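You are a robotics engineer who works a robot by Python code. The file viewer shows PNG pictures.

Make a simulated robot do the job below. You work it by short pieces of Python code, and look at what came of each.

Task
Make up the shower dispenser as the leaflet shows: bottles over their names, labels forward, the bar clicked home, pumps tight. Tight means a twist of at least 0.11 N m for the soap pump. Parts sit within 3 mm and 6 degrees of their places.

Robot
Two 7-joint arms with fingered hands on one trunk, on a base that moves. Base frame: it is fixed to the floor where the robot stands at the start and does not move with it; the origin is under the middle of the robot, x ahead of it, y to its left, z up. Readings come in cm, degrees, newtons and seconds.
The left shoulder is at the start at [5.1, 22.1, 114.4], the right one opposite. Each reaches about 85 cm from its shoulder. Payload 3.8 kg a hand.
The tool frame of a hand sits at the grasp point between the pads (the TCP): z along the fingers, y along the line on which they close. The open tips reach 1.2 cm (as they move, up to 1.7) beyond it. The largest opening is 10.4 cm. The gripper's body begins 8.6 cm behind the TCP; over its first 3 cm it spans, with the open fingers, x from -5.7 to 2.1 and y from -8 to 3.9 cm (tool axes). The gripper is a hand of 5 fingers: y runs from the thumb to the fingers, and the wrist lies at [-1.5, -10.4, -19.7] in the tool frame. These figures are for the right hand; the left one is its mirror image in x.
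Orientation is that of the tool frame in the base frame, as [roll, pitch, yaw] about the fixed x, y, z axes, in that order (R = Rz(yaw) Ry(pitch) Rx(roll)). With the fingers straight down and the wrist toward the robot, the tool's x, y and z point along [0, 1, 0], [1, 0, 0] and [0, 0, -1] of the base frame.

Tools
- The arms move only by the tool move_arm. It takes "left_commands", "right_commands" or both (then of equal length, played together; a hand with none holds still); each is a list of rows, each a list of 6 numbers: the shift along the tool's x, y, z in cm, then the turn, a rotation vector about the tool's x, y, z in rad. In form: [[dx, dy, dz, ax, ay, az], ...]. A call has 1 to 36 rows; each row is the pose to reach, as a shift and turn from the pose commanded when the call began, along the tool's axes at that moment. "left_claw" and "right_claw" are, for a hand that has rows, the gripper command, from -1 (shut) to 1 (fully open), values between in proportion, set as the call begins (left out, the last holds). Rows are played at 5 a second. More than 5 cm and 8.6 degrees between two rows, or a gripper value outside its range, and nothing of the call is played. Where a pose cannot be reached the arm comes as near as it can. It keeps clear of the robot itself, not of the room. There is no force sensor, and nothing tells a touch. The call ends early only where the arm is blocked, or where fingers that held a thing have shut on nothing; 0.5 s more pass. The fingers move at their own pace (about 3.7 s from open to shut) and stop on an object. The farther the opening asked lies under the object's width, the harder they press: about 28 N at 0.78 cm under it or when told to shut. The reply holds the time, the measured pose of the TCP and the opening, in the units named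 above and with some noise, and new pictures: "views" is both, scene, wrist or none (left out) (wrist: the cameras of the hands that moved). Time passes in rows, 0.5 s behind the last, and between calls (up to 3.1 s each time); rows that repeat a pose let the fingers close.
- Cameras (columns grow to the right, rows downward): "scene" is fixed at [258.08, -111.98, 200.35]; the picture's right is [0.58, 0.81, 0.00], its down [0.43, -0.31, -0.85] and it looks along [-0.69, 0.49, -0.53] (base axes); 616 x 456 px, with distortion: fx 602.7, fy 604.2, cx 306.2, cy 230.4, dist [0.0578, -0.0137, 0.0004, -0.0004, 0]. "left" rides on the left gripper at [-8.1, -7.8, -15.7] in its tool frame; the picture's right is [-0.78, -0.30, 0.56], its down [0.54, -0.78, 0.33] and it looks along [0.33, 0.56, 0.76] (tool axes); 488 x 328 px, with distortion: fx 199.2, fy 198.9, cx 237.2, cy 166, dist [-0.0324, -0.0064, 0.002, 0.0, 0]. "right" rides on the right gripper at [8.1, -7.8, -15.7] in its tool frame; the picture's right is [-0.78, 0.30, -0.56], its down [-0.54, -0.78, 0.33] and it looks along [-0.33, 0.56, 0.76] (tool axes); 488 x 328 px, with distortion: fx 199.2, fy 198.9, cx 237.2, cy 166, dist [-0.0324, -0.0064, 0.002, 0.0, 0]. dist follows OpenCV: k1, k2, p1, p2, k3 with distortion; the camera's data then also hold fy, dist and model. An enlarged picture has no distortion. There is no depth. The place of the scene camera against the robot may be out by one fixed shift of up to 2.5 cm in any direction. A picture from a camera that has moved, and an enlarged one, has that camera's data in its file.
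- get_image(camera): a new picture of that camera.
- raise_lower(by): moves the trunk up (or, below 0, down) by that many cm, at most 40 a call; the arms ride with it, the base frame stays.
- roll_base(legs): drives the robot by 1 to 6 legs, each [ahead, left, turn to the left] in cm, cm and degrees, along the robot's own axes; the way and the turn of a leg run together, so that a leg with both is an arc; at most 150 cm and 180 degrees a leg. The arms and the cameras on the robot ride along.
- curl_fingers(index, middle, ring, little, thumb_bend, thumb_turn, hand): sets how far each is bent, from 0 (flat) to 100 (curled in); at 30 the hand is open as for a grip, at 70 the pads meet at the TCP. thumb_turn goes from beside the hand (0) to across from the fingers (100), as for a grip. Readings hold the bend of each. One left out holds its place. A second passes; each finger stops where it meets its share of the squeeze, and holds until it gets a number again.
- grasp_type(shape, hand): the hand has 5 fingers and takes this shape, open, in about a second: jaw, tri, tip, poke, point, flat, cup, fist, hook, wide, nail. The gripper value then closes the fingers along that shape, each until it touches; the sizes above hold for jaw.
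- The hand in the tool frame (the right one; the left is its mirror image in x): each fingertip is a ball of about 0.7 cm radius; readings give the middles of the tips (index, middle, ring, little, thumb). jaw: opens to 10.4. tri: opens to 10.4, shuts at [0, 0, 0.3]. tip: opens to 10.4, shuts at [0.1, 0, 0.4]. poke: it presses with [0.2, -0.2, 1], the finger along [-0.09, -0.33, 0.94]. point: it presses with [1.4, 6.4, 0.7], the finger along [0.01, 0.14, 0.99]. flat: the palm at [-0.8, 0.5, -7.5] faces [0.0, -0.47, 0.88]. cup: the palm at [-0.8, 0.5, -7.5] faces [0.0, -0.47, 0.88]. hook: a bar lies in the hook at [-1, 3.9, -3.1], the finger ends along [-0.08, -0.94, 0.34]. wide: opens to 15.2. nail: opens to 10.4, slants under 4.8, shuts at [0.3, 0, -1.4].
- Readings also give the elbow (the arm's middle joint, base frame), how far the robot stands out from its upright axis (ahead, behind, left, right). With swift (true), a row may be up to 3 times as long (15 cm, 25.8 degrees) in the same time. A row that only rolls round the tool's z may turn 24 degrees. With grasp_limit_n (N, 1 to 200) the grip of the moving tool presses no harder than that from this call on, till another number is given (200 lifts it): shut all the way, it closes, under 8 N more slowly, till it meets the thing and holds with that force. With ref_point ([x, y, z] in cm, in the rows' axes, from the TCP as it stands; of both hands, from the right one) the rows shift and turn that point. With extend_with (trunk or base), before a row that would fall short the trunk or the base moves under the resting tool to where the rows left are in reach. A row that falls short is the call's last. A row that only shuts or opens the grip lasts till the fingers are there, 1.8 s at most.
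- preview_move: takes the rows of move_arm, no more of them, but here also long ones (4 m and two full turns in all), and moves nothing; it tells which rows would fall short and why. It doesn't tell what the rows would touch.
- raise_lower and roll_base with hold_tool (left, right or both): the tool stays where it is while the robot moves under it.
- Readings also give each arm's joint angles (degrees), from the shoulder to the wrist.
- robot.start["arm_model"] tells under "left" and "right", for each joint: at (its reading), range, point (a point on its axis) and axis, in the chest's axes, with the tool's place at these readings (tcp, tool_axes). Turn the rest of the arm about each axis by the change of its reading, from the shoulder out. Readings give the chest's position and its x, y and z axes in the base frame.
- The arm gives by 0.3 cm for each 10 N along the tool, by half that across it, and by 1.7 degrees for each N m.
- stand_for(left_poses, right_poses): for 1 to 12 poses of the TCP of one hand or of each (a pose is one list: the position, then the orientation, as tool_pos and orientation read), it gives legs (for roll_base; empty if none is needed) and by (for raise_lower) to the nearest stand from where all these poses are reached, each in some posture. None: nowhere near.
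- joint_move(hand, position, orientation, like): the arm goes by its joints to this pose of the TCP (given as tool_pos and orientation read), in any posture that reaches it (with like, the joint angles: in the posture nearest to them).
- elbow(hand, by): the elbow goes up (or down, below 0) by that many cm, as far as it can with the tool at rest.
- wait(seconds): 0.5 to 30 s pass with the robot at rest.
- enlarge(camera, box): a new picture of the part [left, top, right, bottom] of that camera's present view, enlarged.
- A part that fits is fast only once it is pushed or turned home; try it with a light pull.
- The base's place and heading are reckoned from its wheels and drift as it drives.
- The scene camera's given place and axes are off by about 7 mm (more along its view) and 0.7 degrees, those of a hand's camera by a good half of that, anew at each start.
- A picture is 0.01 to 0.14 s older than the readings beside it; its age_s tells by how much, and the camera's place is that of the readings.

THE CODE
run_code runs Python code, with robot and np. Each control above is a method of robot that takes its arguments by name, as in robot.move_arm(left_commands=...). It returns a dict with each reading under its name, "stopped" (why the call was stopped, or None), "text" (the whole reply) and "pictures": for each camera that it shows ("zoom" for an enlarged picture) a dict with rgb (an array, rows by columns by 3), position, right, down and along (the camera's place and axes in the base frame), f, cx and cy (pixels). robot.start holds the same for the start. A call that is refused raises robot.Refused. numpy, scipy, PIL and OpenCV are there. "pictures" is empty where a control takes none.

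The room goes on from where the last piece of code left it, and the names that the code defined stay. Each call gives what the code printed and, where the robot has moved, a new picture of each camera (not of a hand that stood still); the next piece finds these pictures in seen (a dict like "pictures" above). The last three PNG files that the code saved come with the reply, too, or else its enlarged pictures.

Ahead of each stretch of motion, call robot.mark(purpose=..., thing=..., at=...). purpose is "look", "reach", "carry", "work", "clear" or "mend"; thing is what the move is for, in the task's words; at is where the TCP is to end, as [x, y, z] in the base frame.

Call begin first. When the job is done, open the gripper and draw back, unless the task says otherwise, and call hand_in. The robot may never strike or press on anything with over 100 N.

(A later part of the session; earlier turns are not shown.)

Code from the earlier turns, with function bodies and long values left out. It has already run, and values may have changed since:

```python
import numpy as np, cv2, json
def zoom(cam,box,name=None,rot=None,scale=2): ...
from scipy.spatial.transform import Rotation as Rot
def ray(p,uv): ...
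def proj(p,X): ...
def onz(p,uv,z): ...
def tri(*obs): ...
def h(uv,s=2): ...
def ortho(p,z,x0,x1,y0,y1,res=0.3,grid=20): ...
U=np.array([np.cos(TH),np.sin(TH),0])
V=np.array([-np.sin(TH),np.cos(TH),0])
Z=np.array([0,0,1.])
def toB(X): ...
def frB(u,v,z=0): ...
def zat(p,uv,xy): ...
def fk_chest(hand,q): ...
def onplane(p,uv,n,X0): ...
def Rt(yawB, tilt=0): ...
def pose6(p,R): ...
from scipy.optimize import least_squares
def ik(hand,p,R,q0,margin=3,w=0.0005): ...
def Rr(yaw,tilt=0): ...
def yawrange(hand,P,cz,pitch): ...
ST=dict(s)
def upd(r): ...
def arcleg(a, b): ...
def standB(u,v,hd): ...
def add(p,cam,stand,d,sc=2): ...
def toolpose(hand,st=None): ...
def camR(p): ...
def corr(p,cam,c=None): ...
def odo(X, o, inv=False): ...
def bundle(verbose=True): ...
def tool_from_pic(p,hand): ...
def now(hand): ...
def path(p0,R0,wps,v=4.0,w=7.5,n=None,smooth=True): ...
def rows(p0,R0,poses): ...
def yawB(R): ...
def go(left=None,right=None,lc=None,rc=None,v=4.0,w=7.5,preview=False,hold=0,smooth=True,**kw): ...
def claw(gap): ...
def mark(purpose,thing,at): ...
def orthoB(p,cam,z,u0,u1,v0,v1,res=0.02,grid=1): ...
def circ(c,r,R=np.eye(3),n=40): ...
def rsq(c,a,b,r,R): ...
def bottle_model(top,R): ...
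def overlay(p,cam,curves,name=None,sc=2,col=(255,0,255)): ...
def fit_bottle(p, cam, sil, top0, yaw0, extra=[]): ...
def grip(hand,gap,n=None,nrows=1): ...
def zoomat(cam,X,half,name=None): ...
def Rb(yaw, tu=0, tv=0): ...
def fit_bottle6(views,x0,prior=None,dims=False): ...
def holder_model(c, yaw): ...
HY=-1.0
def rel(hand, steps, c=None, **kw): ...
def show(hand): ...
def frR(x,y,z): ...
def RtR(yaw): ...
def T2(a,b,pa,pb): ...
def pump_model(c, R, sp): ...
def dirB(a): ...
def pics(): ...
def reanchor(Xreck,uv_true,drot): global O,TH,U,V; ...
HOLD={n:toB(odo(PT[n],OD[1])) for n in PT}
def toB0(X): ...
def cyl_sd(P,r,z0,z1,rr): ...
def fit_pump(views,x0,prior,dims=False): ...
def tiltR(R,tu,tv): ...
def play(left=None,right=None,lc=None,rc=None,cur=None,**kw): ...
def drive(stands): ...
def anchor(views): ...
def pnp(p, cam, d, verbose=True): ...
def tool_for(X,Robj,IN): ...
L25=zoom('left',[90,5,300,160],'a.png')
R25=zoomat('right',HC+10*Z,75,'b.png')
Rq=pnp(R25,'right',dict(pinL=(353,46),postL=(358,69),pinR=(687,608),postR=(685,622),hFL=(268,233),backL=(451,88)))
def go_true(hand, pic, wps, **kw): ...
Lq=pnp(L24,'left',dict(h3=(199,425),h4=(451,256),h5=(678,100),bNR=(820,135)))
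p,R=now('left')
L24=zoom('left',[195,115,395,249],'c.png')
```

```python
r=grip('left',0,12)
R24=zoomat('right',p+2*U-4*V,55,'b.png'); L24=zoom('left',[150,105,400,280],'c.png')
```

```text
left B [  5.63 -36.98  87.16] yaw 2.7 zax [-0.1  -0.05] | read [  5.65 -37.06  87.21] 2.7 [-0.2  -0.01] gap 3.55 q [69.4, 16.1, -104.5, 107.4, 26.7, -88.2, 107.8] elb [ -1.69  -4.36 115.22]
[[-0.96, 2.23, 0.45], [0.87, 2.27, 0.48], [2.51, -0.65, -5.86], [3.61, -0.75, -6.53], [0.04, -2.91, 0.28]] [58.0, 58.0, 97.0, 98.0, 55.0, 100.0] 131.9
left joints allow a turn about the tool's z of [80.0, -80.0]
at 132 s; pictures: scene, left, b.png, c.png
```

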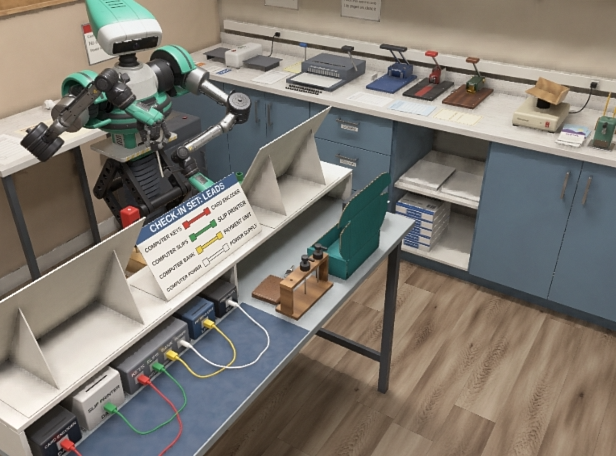

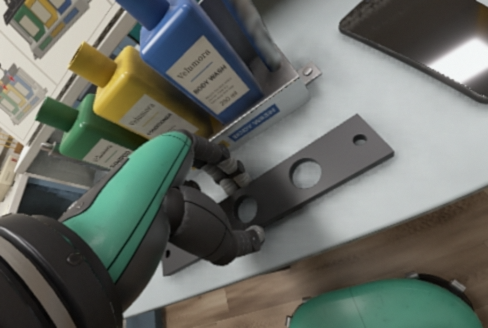

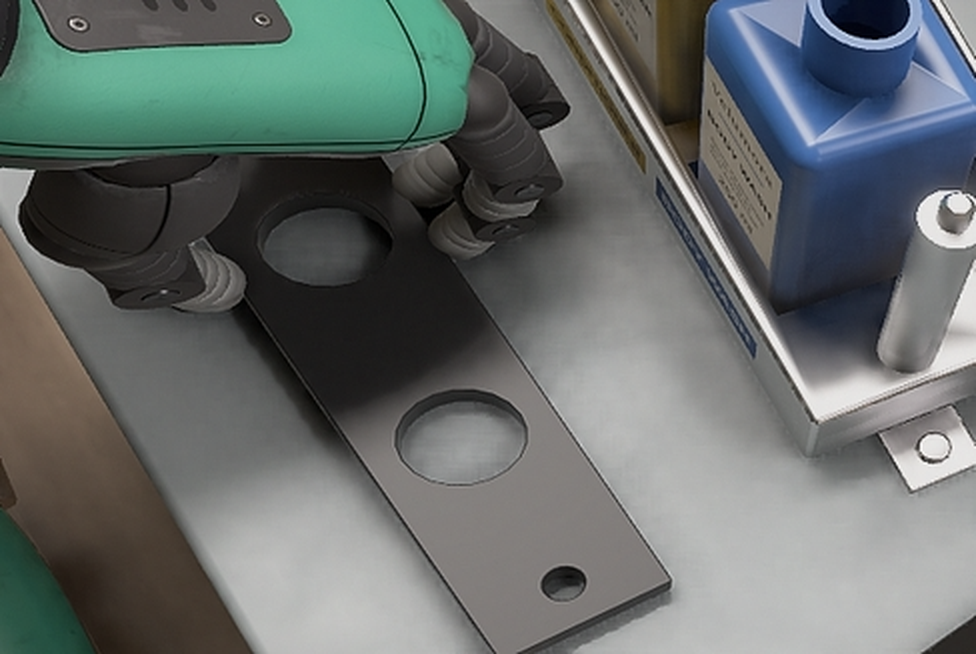

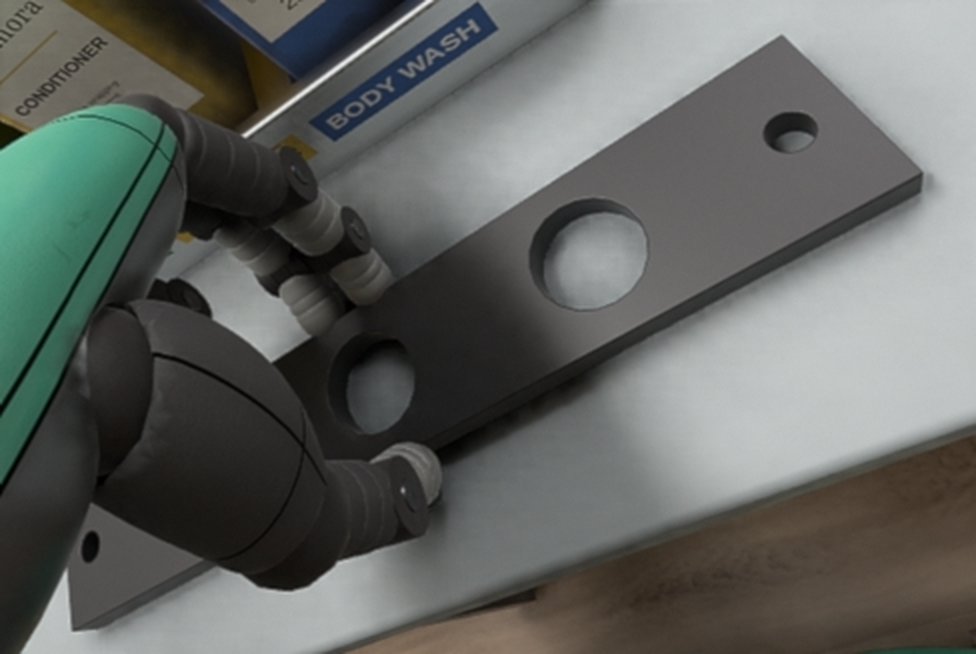

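```python
mark('carry','bar',frB(16.1,-35.2,100.3))
r=rel('left',[(0,0,z) for z in (0.4,1.1,2,3.2,4)])
print(ST['left_fingertips'])
p,R=now('left')
R24=zoomat('right',p+2*U-4*V,55,'b.png'); L26=zoom('left',[150,105,400,280],'c.png')
```

```text
left B [  5.59 -36.96  91.2 ] yaw 2.6 zax [-0.05 -0.11] | read [  5.58 -36.95  91.32] 2.7 [-0.1 -0. ] gap 3.39 q [72.8, 17.1, -101.4, 111.9, 30.8, -92.0, 106.7] elb [ -0.83  -3.78 116.89]
[[-0.96, 2.23, 0.45], [0.87, 2.27, 0.48], [2.53, -0.34, -6.59], [3.8, -0.62, -7.12], [0.04, -2.91, 0.28]]
at 133 s; pictures: scene, left, b.png, c.png
```

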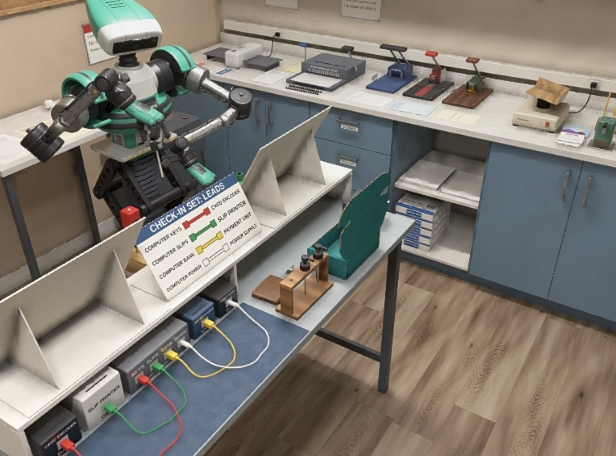

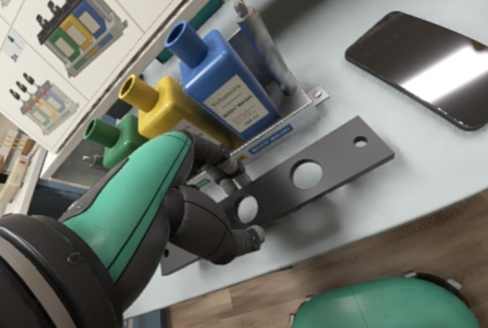

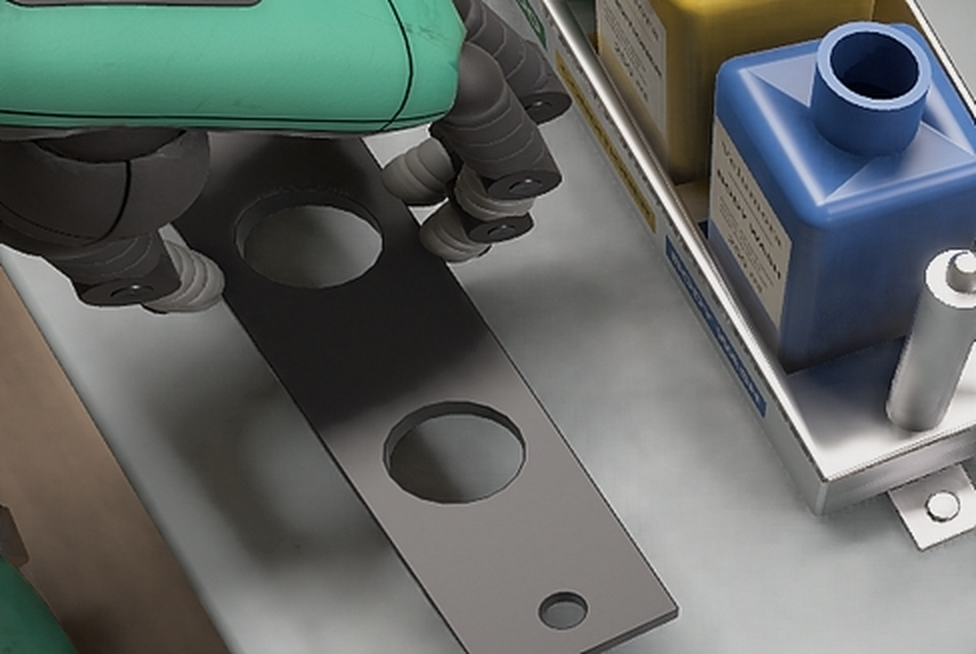

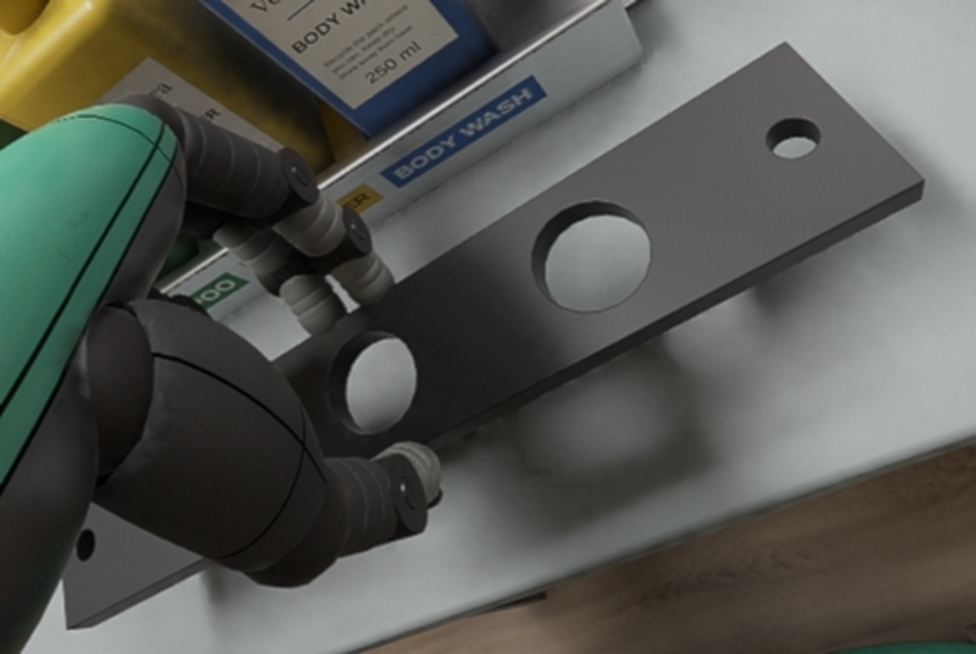

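```python
cb=frB(*HOLD['h3']); d=HOLD['h1']-HOLD['h5']; yb=np.degrees(np.arctan2(d[1],d[0]))-90
BAR={n:Rt(yb).T@(frB(*HOLD[n])-cb) for n in ('h1','h2','h3','h4','h5','bFL','bNL','bFR','bNR')}; print(yb,BAR)
BAR=dict(h1=[11.21,0,0],h2=[6.39,0,0],h3=[0,0,0],h4=[-6.39,0,0],h5=[-11.21,0,0],bFL=[12.38,2.07,0],bNL=[12.38,-2.07,0],bFR=[-12.38,2.07,0],bNR=[-12.38,-2.07,0])
def fit_rigid(views,model,x0,prior):
    data=[(ray(corr(p,cam),h(uv)),np.array(model[n],float)) for p,cam,d in views for n,uv in d.items()]
    def res(x):
        c=frB(*x[:3]); R=Rb(*x[3:]); r=[]
        for (o,d),X in data: w=c+R@X-o; r+=list(w-d*(w@d))
        return np.r_[r,(x-np.array(x0))/np.array(prior)*0.03]
    so=least_squares(res,np.array(x0,float)); return so.x,np.sqrt(np.mean(so.fun[:-6]**2)*1.5)
p,R=tool_from_pic(L26,'left')
x,e=fit_rigid([(L26,'left',dict(h1=(86,544),bNL=(68,629),h3=(373,383),h4=(591,256),h5=(793,138),bFR=(785,41),bNR=(924,180)))],BAR,[*toB(p-0.2*Z),2.6,0,0],[1,1,.3,3,3,3]); print(x,e)
BARIN=(R.T@(frB(*x[:3])-p),R.T@Rb(*x[3:])); print(BARIN[0],Rot.from_matrix(BARIN[1]).as_rotvec(degrees=True))
p_,R_=tool_from_pic(L24,'left')
print(fit_rigid([(L24,'left',dict(h1=(90,546),bNL=(72,630),h3=(371,383),h4=(589,254),h5=(790,132),bFR=(781,35),bNR=(922,173)))],BAR,[*toB(p_-0.2*Z),2.6,0,0],[1,1,.3,3,3,3]))
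BC=frB(15.84,-35.13,100.04)
wl=[(p+12.5*Z+0.3*U,Rt(1)),tool_for(BC+4.6*Z-3*U,Rt(HY),BARIN),tool_for(BC+3.4*Z,Rt(HY),BARIN)]
print([toB(a) for a,b in wl])
```

```text
2.4321688183388375 {'h1': array([11.22,  0.04, -0.03]), 'h2': array([6.39, 0.01, 0.01]), 'h3': array([0., 0., 0.]), 'h4': array([-6.38, -0.01,  0.01]), 'h5': array([-11.19,   0.04,   0.01]), 'bFL': array([12.42,  2.09,  0.07]), 'bNL': array([12.45, -2.05,  0.08]), 'bFR': array([-12.38,   2.12,   0.06]), 'bNR': array([-12.4 ,  -2.04,   0.07])}
[  5.37 -36.97  90.92   1.98   0.78   1.22] 0.022510090742981652
[ 0.   -0.22  0.28] [-0.87  1.29  0.67]
(array([  5.41, -36.97,  86.92,   2.28,   0.15,   0.28]), np.float64(0.024553312593214204))
[array([  5.89, -36.96, 103.7 ]), array([ 13.06, -35.13, 104.91]), array([ 16.06, -35.13, 103.71])]
at 133 s; pictures: none, as the robot has not moved
```

```python
wl=[(p+13*Z+0.6*U+1*V,Rt(0.5)),tool_for(BC+4.6*Z-3*U,Rt(HY),BARIN),tool_for(BC+3.2*Z,Rt(HY),BARIN)]
r=go(left=wl,v=2.6)
L27=zoom('left',[150,105,400,280],'a.png'); R27=zoomat('right',BC+1.5*Z-4*V,80,'b.png')
```

```text
left joints allow a turn about the tool's z of [180.0, -120.0]
left B [ 15.96 -34.99 103.51] yaw -0.3 zax [-0.98 -0.88] | read [ 16.01 -35.06 103.6 ] -0.3 [-0.9 -0.9] gap 3.39 q [83.1, 23.3, -86.8, 104.9, 46.2, -87.5, 85.0] elb [  0.13  -0.86 122.77]
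at 136 s; pictures: scene, left, a.png, b.png
```

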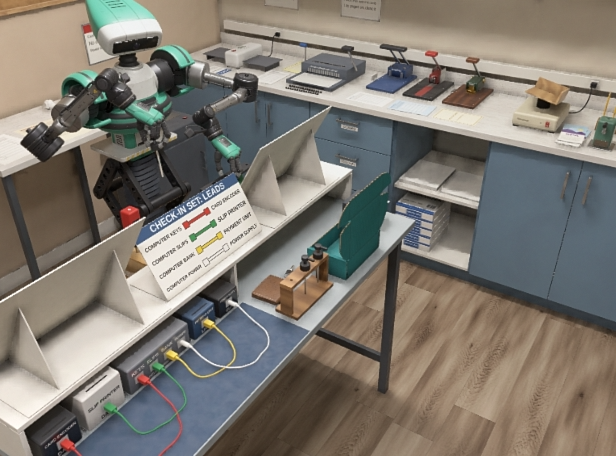

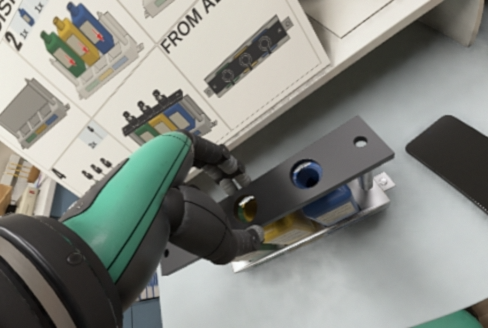

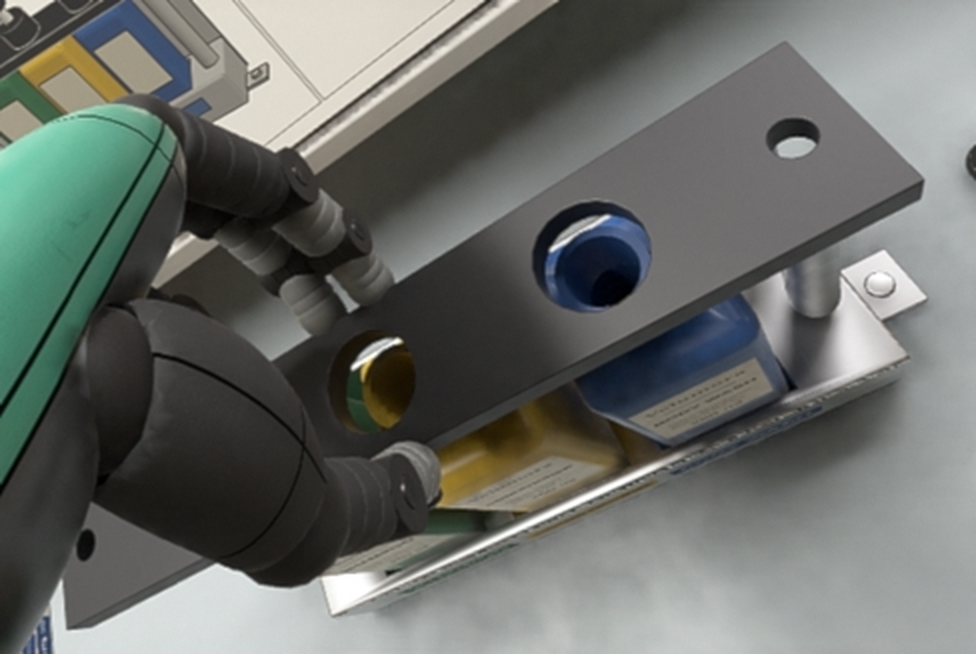

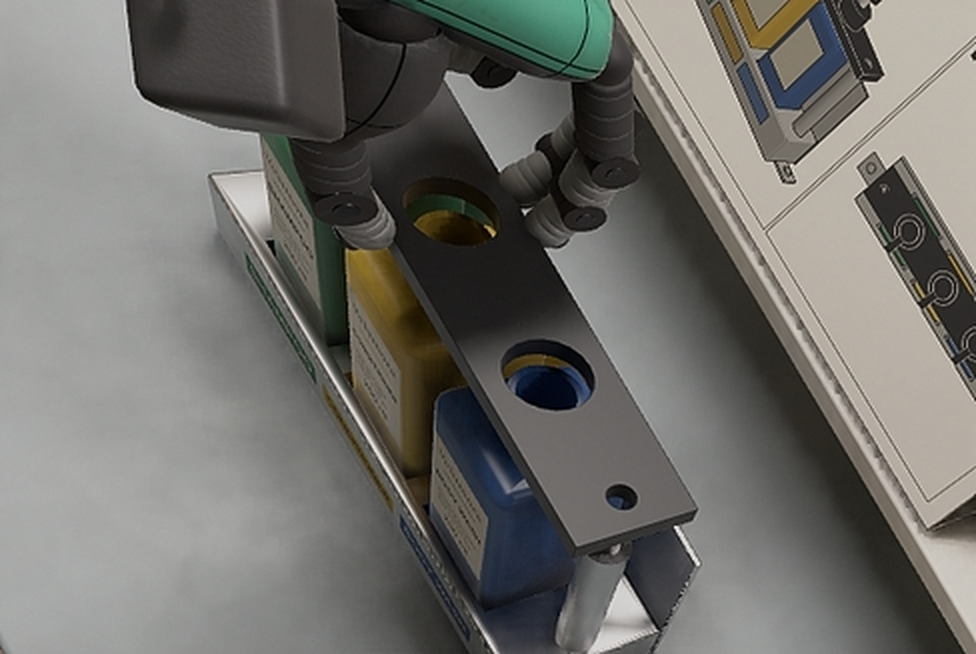

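```python
HOLD['rivR']=np.r_[2*np.array([15.84,-35.13])-HOLD['rivL'][:2],HOLD['rivL'][2]]
HOLD['gIn']=np.array([16.02,-28.67,101.64]); HOLD['yIn']=np.array([15.86,-35.16,101.66]); HOLD['bIn']=np.array([15.71,-41.45,101.66])
Lq=pnp(L27,'left',dict(hFL=(331,617),hFR=(908,357),rivR=(879,284),bIn=(597,271)))
Rq=pnp(R27,'right',dict(hFL=(210,175),backR=(700,563),bIn=(548,391)))
dl=dict(h1=(86,544),bNL=(68,629),h3=(372,382),h4=(591,256),h5=(793,138),bFR=(785,41),bNR=(924,180))
dr=dict(h3=(452,211),h4=(547,375),h5=(622,497),bFR=(697,509),bNR=(576,546))
for vs in ([(Lq,'left',dl)],[(Rq,'right',dr)],[(Lq,'left',dl),(Rq,'right',dr)]):
    x,e=fit_rigid(vs,BAR,[15.84,-35.13,103.25,-1,0,0],[1,1,.2,3,2,2]); print(x,e)
def bar_model(c,R):
    out=[np.array([BAR[k] for k in ('bFL','bNL','bNR','bFR','bFL')])@R.T+c]
    for k in ('h1','h2','h3','h4','h5'): out.append(circ(c+R@BAR[k],0.47 if k in('h1','h5') else 1.38,R))
    return out
m=bar_model(frB(*x[:3]),Rb(*x[3:]))+[circ(frB(*HOLD[k]),1.18) for k in ('gIn','yIn','bIn')]+[circ(frB(*HOLD[k]),0.8) for k in ('postL','postR')]
overlay(Lq,'left',m,'a.png'); overlay(Rq,'right',m,'b.png');
```

```text
pnp left shift [-0.09 -0.23  0.  ] [ 0.25 -0.16  0.  ] rms 0.02284208552460019 tcp [ 15.87 -35.22 103.51] -0.339275709383076
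pnp right shift [-0.15 -0.35 -0.25] [ 0.35 -0.12 -0.09] rms 0.02779351728530213 tcp [ 12.64 -64.13 125.66] 29.802505028179826
[ 15.66 -35.22 103.24  -1.03   0.22   0.56] 0.016183892724023565
[ 15.64 -35.2  103.21  -1.08  -1.22   0.3 ] 0.018328944254909236
[ 15.64 -35.21 103.25  -1.11  -0.57   0.38] 0.020523526066714294
at 136 s; pictures: a.png, b.png
```

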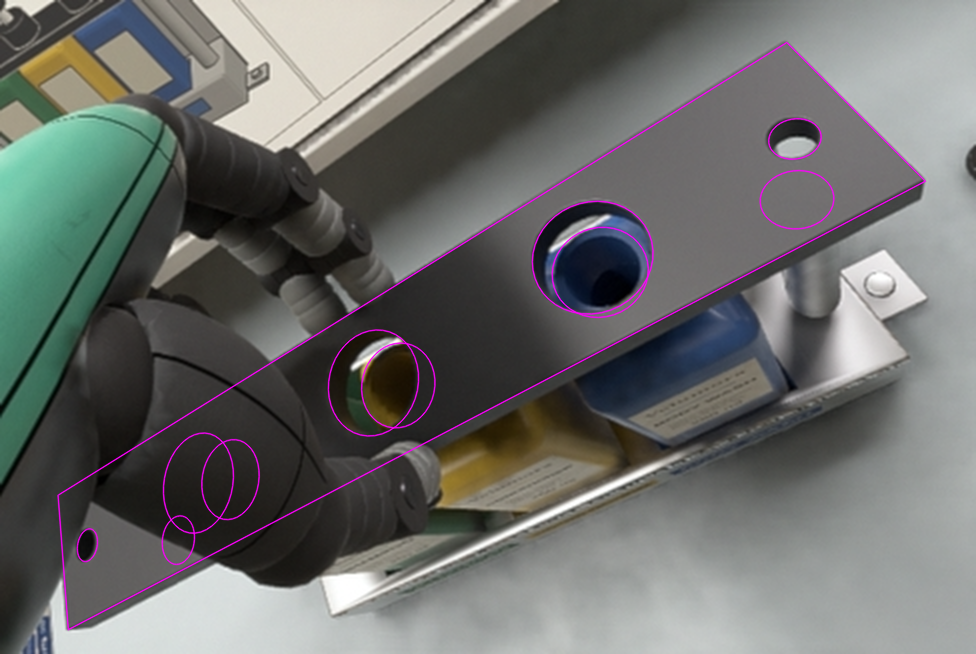

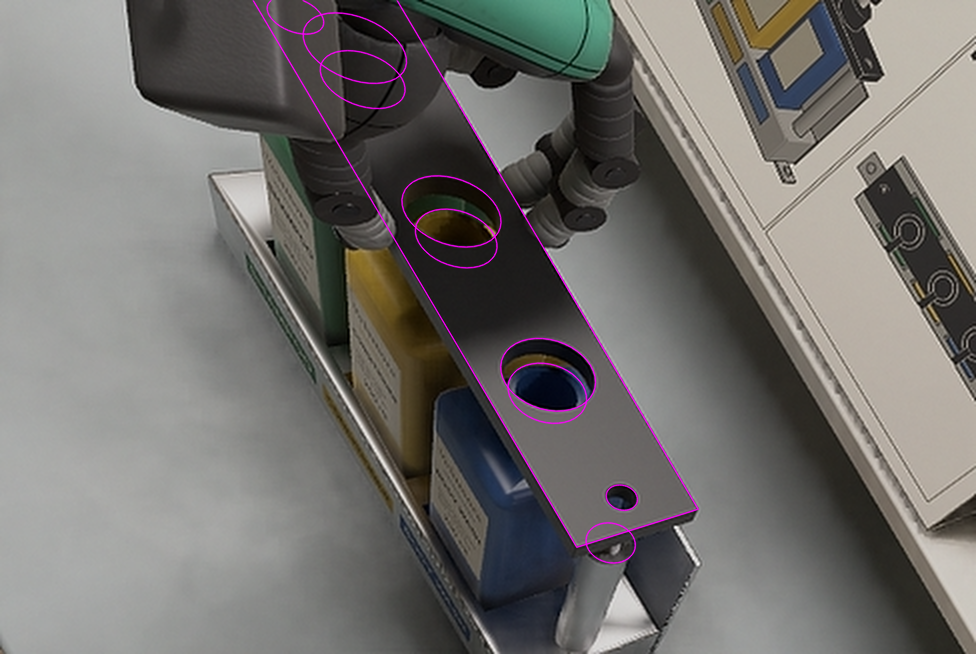

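```python
mark('carry','bar',frB(16.15,-34.9,100.3))
r=rel('left',[(0.21,0.1,-z,0.05,0,-0.4) for z in (0.15,0.4,0.8,1.25,1.7,2.0)])
L27=zoom('left',[150,105,400,280],'a.png'); R27=zoomat('right',BC+0.5*Z-6*V,60,'b.png'); L28=zoom('left',[280,110,405,195],'c.png')
```

```text
left B [ 16.28 -35.06 101.34] yaw -0.4 zax [-0.97 -1.59] | read [ 16.12 -35.2  101.33] -0.2 [-0.91 -1.4 ] gap 3.42 q [80.9, 23.5, -87.9, 104.1, 43.7, -85.2, 85.6] elb [ -0.27  -0.94 122.17]
at 138 s; pictures: scene, left, a.png, b.png, c.png
```

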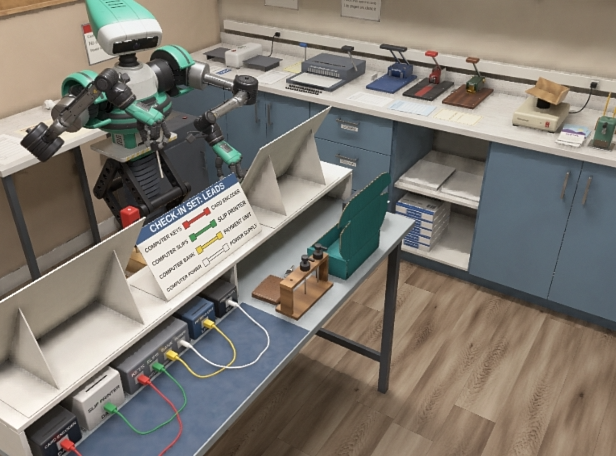

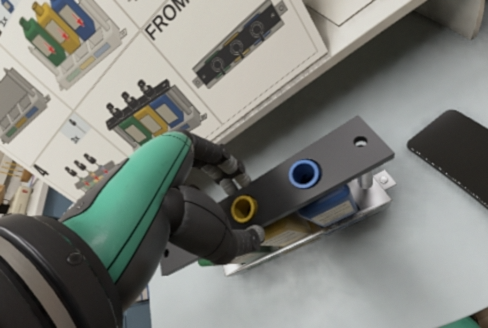

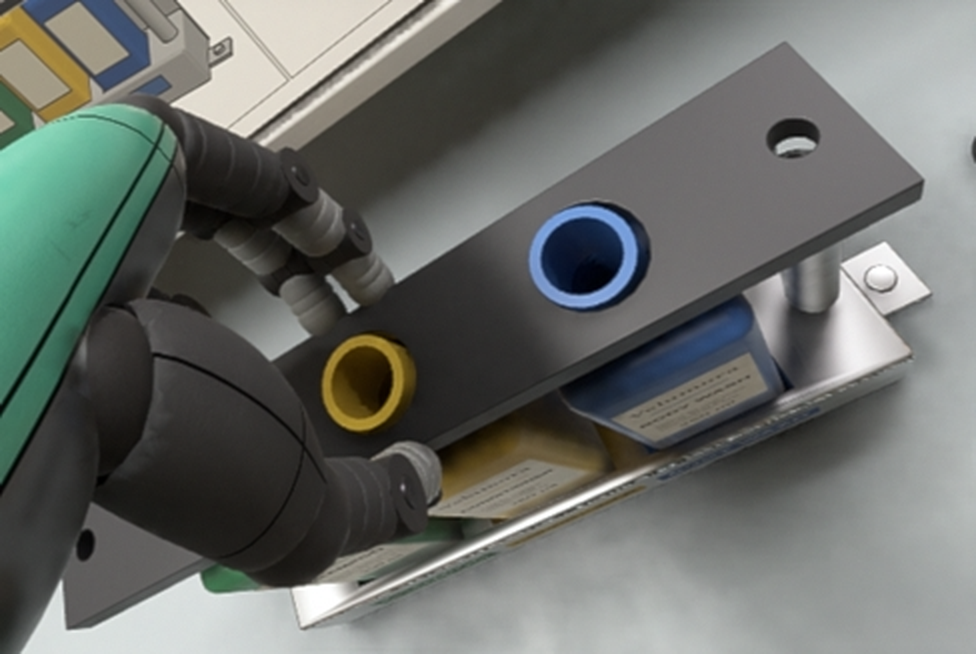

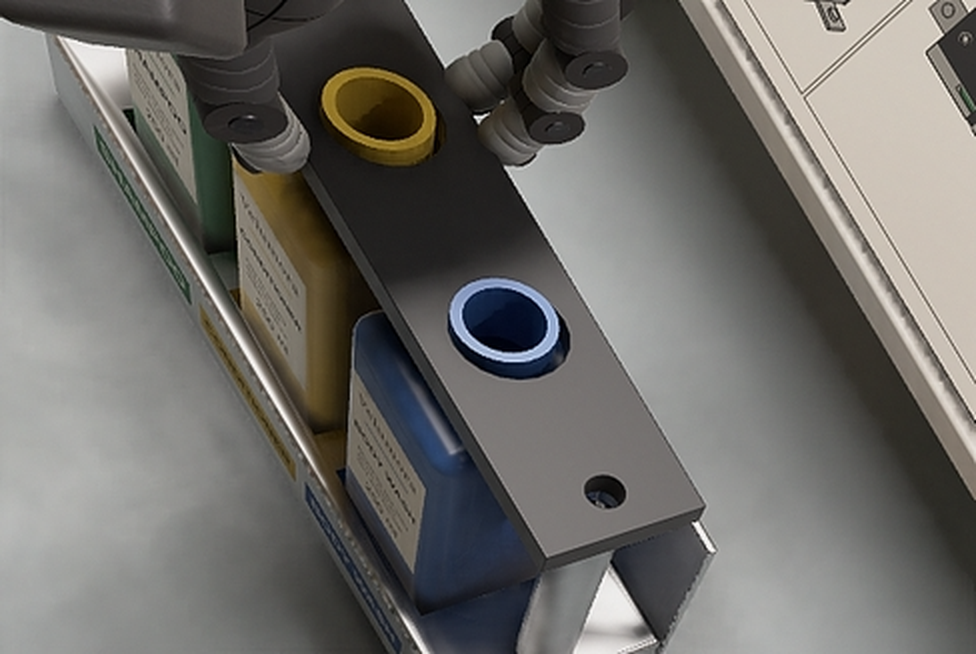

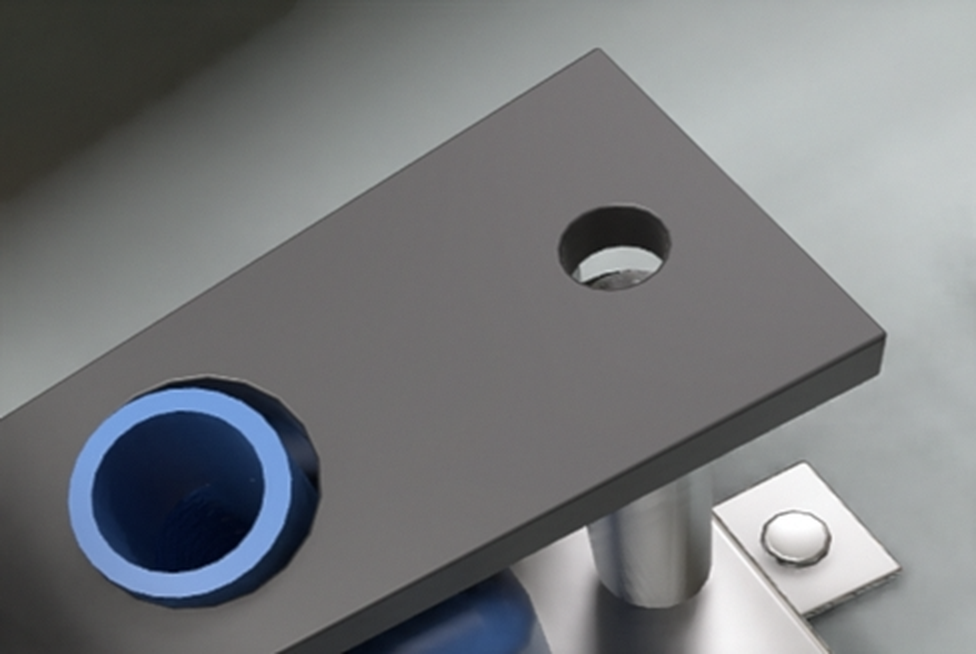

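```python
Lq=pnp(L27,'left',dict(hFL=(301,628),hFR=(913,357),rivR=(880,277),bIn=(583,255),yIn=(363,384)))
Rq=pnp(R27,'right',dict(backR=(715,549),bIn=(504,320),yIn=(378,108)))
dl=dict(h1=(86,544),bNL=(68,629),h5=(793,138),bFR=(785,41),bNR=(924,180))
dr=dict(h5=(605,492),bFR=(704,507),bNR=(546,558))
for vs in ([(Lq,'left',dl)],[(Rq,'right',dr)],[(Lq,'left',dl),(Rq,'right',dr)]):
    x,e=fit_rigid(vs,BAR,[15.84,-35.13,101.08,-1,0,0],[1,1,.1,1,1,1]); print(x,e)
m=bar_model(frB(*x[:3]),Rb(*x[3:]))+[circ(frB(*HOLD[k]),1.18) for k in ('gIn','yIn','bIn')]+[circ(frB(*HOLD[k]),0.3) for k in ('pinL','pinR')]
overlay(Lq,'left',m,'a.png'); overlay(Rq,'right',m,'b.png');
```

```text
pnp left shift [-0.09 -0.12  0.11] [0.05 0.17 0.11] rms 0.03298922578058074 tcp [ 16.19 -35.18 101.46] -0.2603952068945245
pnp right shift [-0.01 -0.15 -0.08] [-0.07  0.14 -0.34] rms 0.011659961714987213 tcp [ 12.81 -63.94 125.82] 29.557353875740496
[ 15.99 -35.2  101.16  -0.84   0.13   0.02] 0.007510481625695099
[ 16.08 -35.13 101.07  -1.54  -0.43   0.28] 0.009358400032095999
[ 15.96 -35.18 101.18  -1.05  -0.46  -0.19] 0.03373005007393262
at 138 s; pictures: a.png, b.png
```

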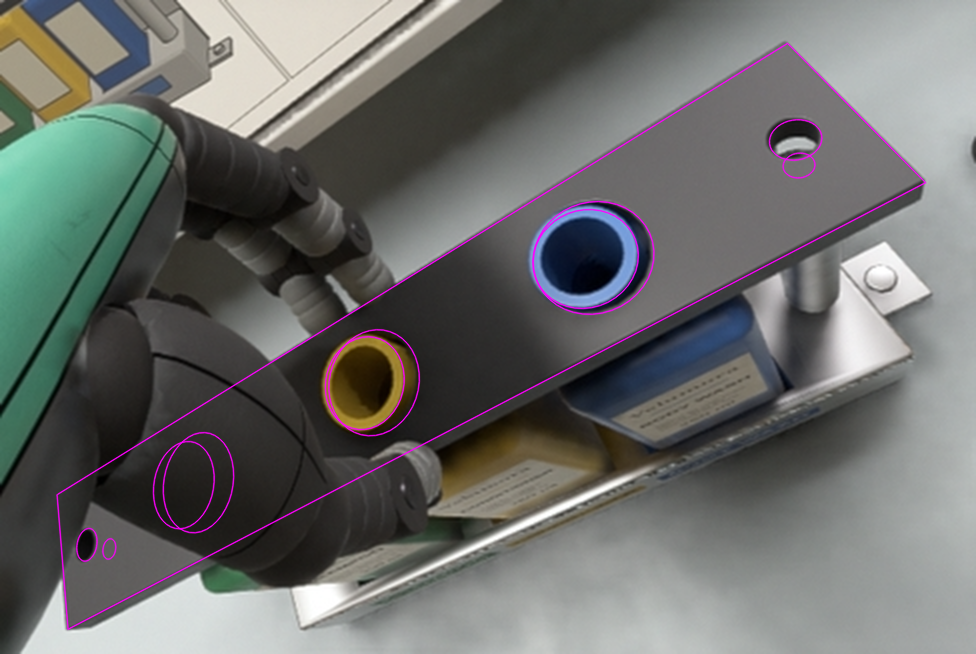

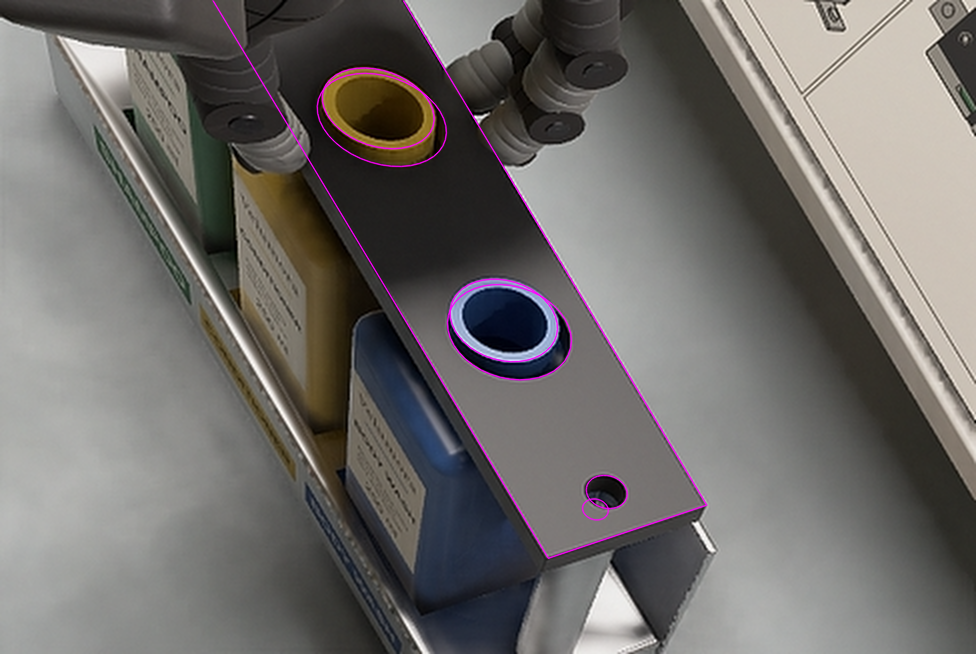

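```python
mark('carry','bar',frB(16.15,-35.0,100.2))
r=rel('left',[(-0.14,0.05,-z) for z in (0.0,0.2,0.5,0.85,1.15)])
print(ST['left_fingertips'])
L27=zoom('left',[150,105,400,280],'a.png'); R27=zoomat('right',BC+0.5*Z-6*V,60,'b.png'); L28=zoom('left',[280,110,405,195],'c.png')
```

```text
left B [ 16.09 -35.1  100.77] yaw -0.3 zax [-0.73 -1.55] | read [ 16.16 -35.21 100.8 ] -0.2 [-0.71 -1.4 ] gap 3.53 q [80.2, 23.5, -88.3, 104.1, 42.7, -84.9, 86.1] elb [ -0.16  -0.59 121.36]
[[-0.96, 2.23, 0.45], [0.93, 2.21, 0.35], [2.53, -0.34, -6.59], [3.8, -0.62, -7.12], [-0.11, -3.01, 0.3]]
at 139 s; pictures: scene, left, a.png, b.png, c.png
```

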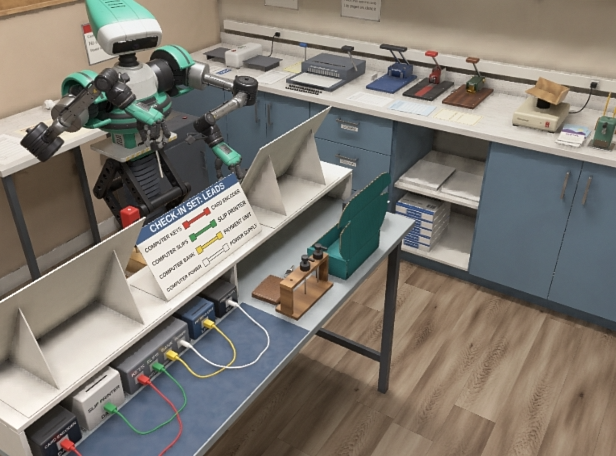

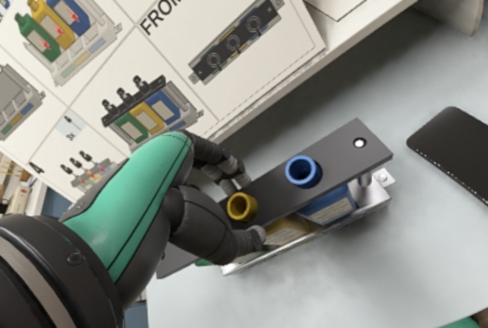

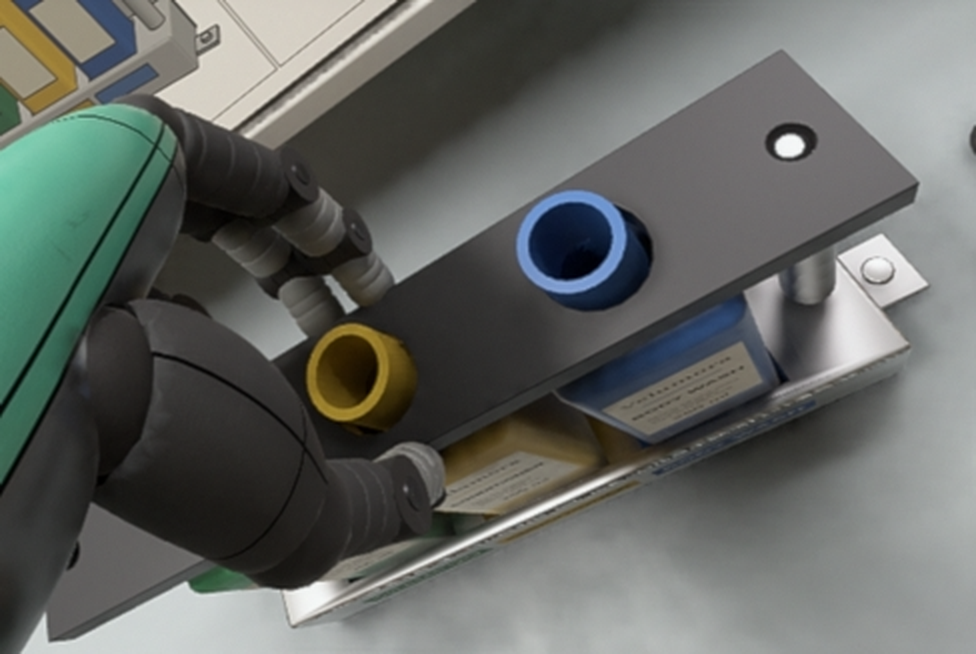

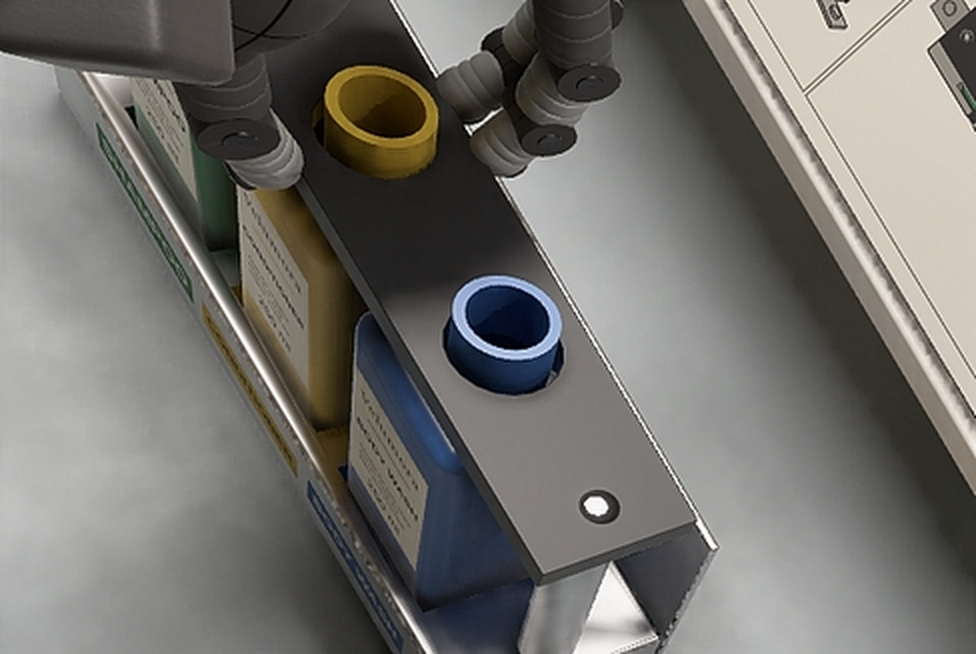

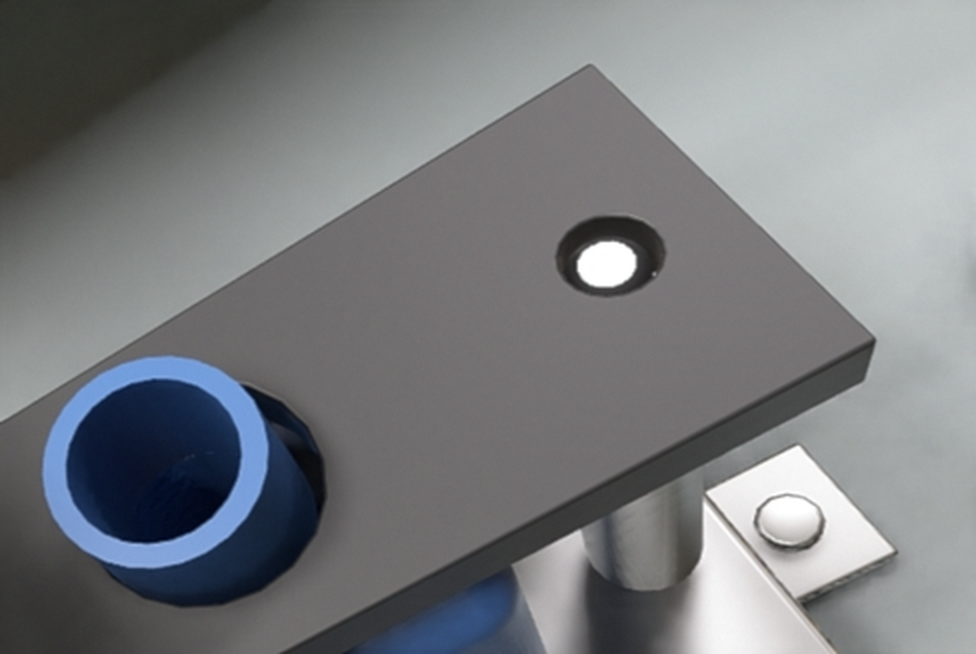

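```python
mark('clear','bar',frB(16.1,-35.1,104))
r=rel('left',[(0,0,0.3),(0,0,0.5),(0,0,0.55),(0,0,0.55)],c=claw(5.4))
R29=zoomat('right',BC+0.5*Z-6*V,60,'b.png')
r=rel('left',[(0,0,1.5),(0,0,3.6)])
mark('reach','bar',frB(16.1,-24.3,102.2))
r=go(left=[(frB(16.1,-25,104.4),Rt(-1)),(frB(16.1,-24.3,102.4),Rt(-1))],v=1.8,lc=claw(1.3))
print(ST['left_fingertips'])
L29=zoom('left',[190,90,488,290],'a.png'); R30=zoomat('right',BC+2*V,85,'c.png')
```

```text
left B [ 16.1  -35.13 100.83] yaw -0.2 zax [-0.81 -1.43] | read [ 16.19 -35.18 100.79] -0.2 [-0.91 -1.4 ] gap 5.37 q [81.4, 23.5, -89.3, 104.2, 43.8, -84.5, 86.6] elb [ -0.15  -1.04 121.88]
left B [ 16.08 -34.96 104.32] yaw -0.2 zax [-0.87 -1.54] | read [ 16.   -35.12 104.32] -0.3 [-0.91 -1.49] gap 5.36 q [83.9, 23.7, -86.0, 105.3, 47.1, -87.7, 84.8] elb [ -0.    -0.78 123.53]
left joints allow a turn about the tool's z of [220.0, -110.0]
left B [ 16.2  -24.3  102.49] yaw -1.3 zax [-0.49  0.13] | read [ 16.13 -24.49 102.56] -1.3 [-0.3   0.21] gap 1.33 q [81.6, 43.6, -86.9, 117.3, 45.7, -81.6, 78.5] elb [ -4.53   8.78 123.04]
[[-0.83, 1.41, 0.41], [0.84, 1.27, 0.4], [2.55, -0.81, -5.42], [3.58, -0.81, -6.09], [-0.01, -1.52, 0.27]]
at 143 s; pictures: scene, left, b.png, a.png, c.png
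```

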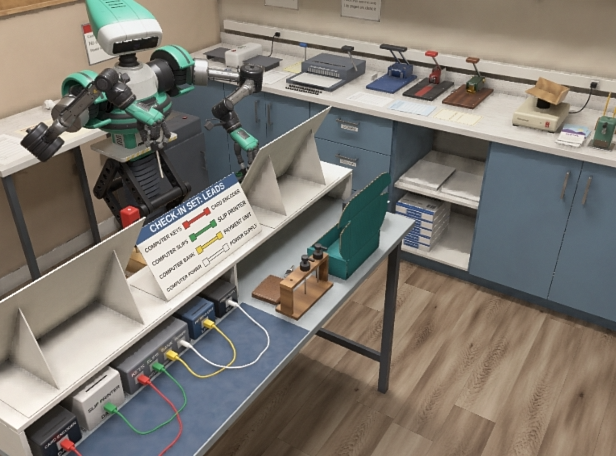

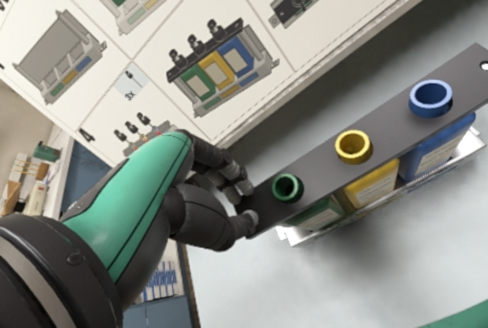

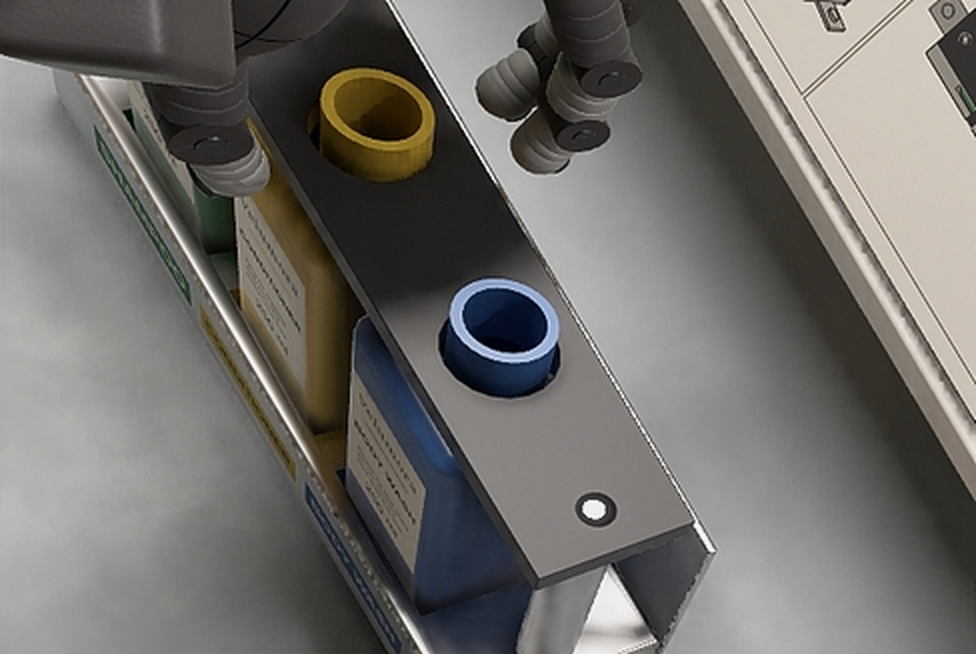

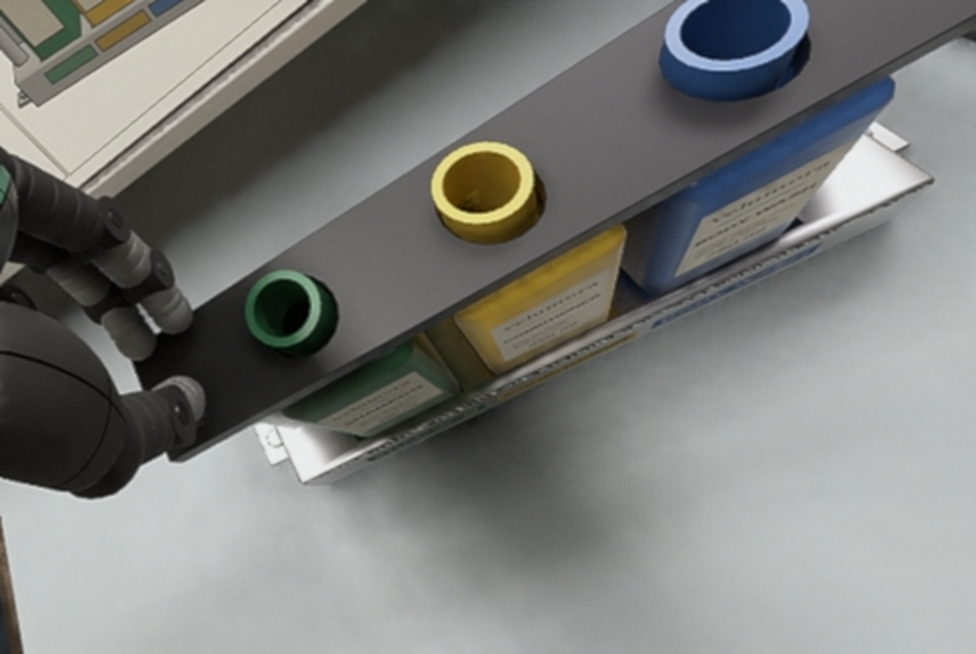

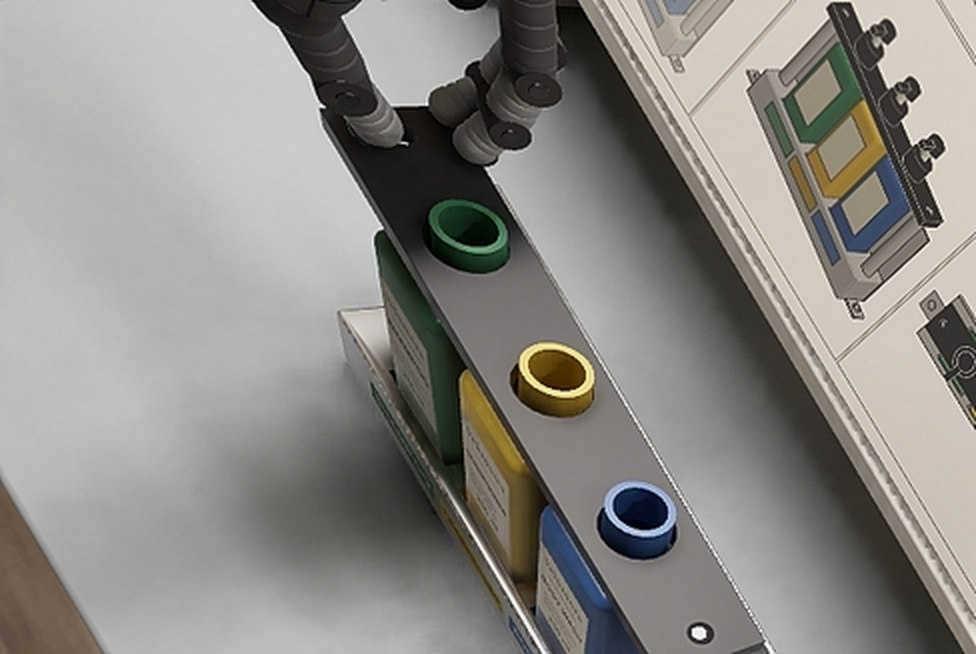

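```python
Rq=pnp(R30,'right',dict(hFL=(339,311),bIn=(639,507),yIn=(556,368),gIn=(468,227),pinR=(699,633)))
Lq=pnp(L29,'left',dict(hFL=(303,482),hFR=(934,180),yIn=(483,182),gIn=(283,310)))
x,e=fit_rigid([(Rq,'right',dict(bNL=(320,110),h5=(700,632),bFR=(766,641))),(Lq,'left',dict(bNL=(170,459)))],BAR,[15.84,-35.13,100.5,-1,0,0],[1,1,.5,2,2,3]); print(x,e)
print([toB(frB(*x[:3])+Rb(*x[3:])@BAR[k]) for k in ('h1','h5')],HOLD['pinL'],HOLD['pinR'])
R31=zoomat('right',frB(*HOLD['pinL'])-1.5*V,28,'a.png'); L31=zoomat('left',frB(*HOLD['pinL'])-1.5*V,42,'b.png')
```

```text
pnp right shift [ 0.17 -0.3  -0.12] [-0.01  0.54 -0.36] rms 0.04452454605311715 tcp [ 12.93 -64.05 125.91] 29.504194418977978
pnp left shift [-0.05 -0.16  0.08] [-0.1   0.65 -0.02] rms 0.058182499929750796 tcp [ 16.16 -24.46 102.58] -1.3102705634757732
[ 15.8  -35.14 100.46  -0.2   -0.53   2.57] 0.031640780927918014
[array([ 15.84, -23.94, 100.96]), array([ 15.76, -46.33,  99.95])] [ 16.04 -23.9  100.2 ] [ 15.64 -46.35 100.12]
at 143 s; pictures: a.png, b.png
```

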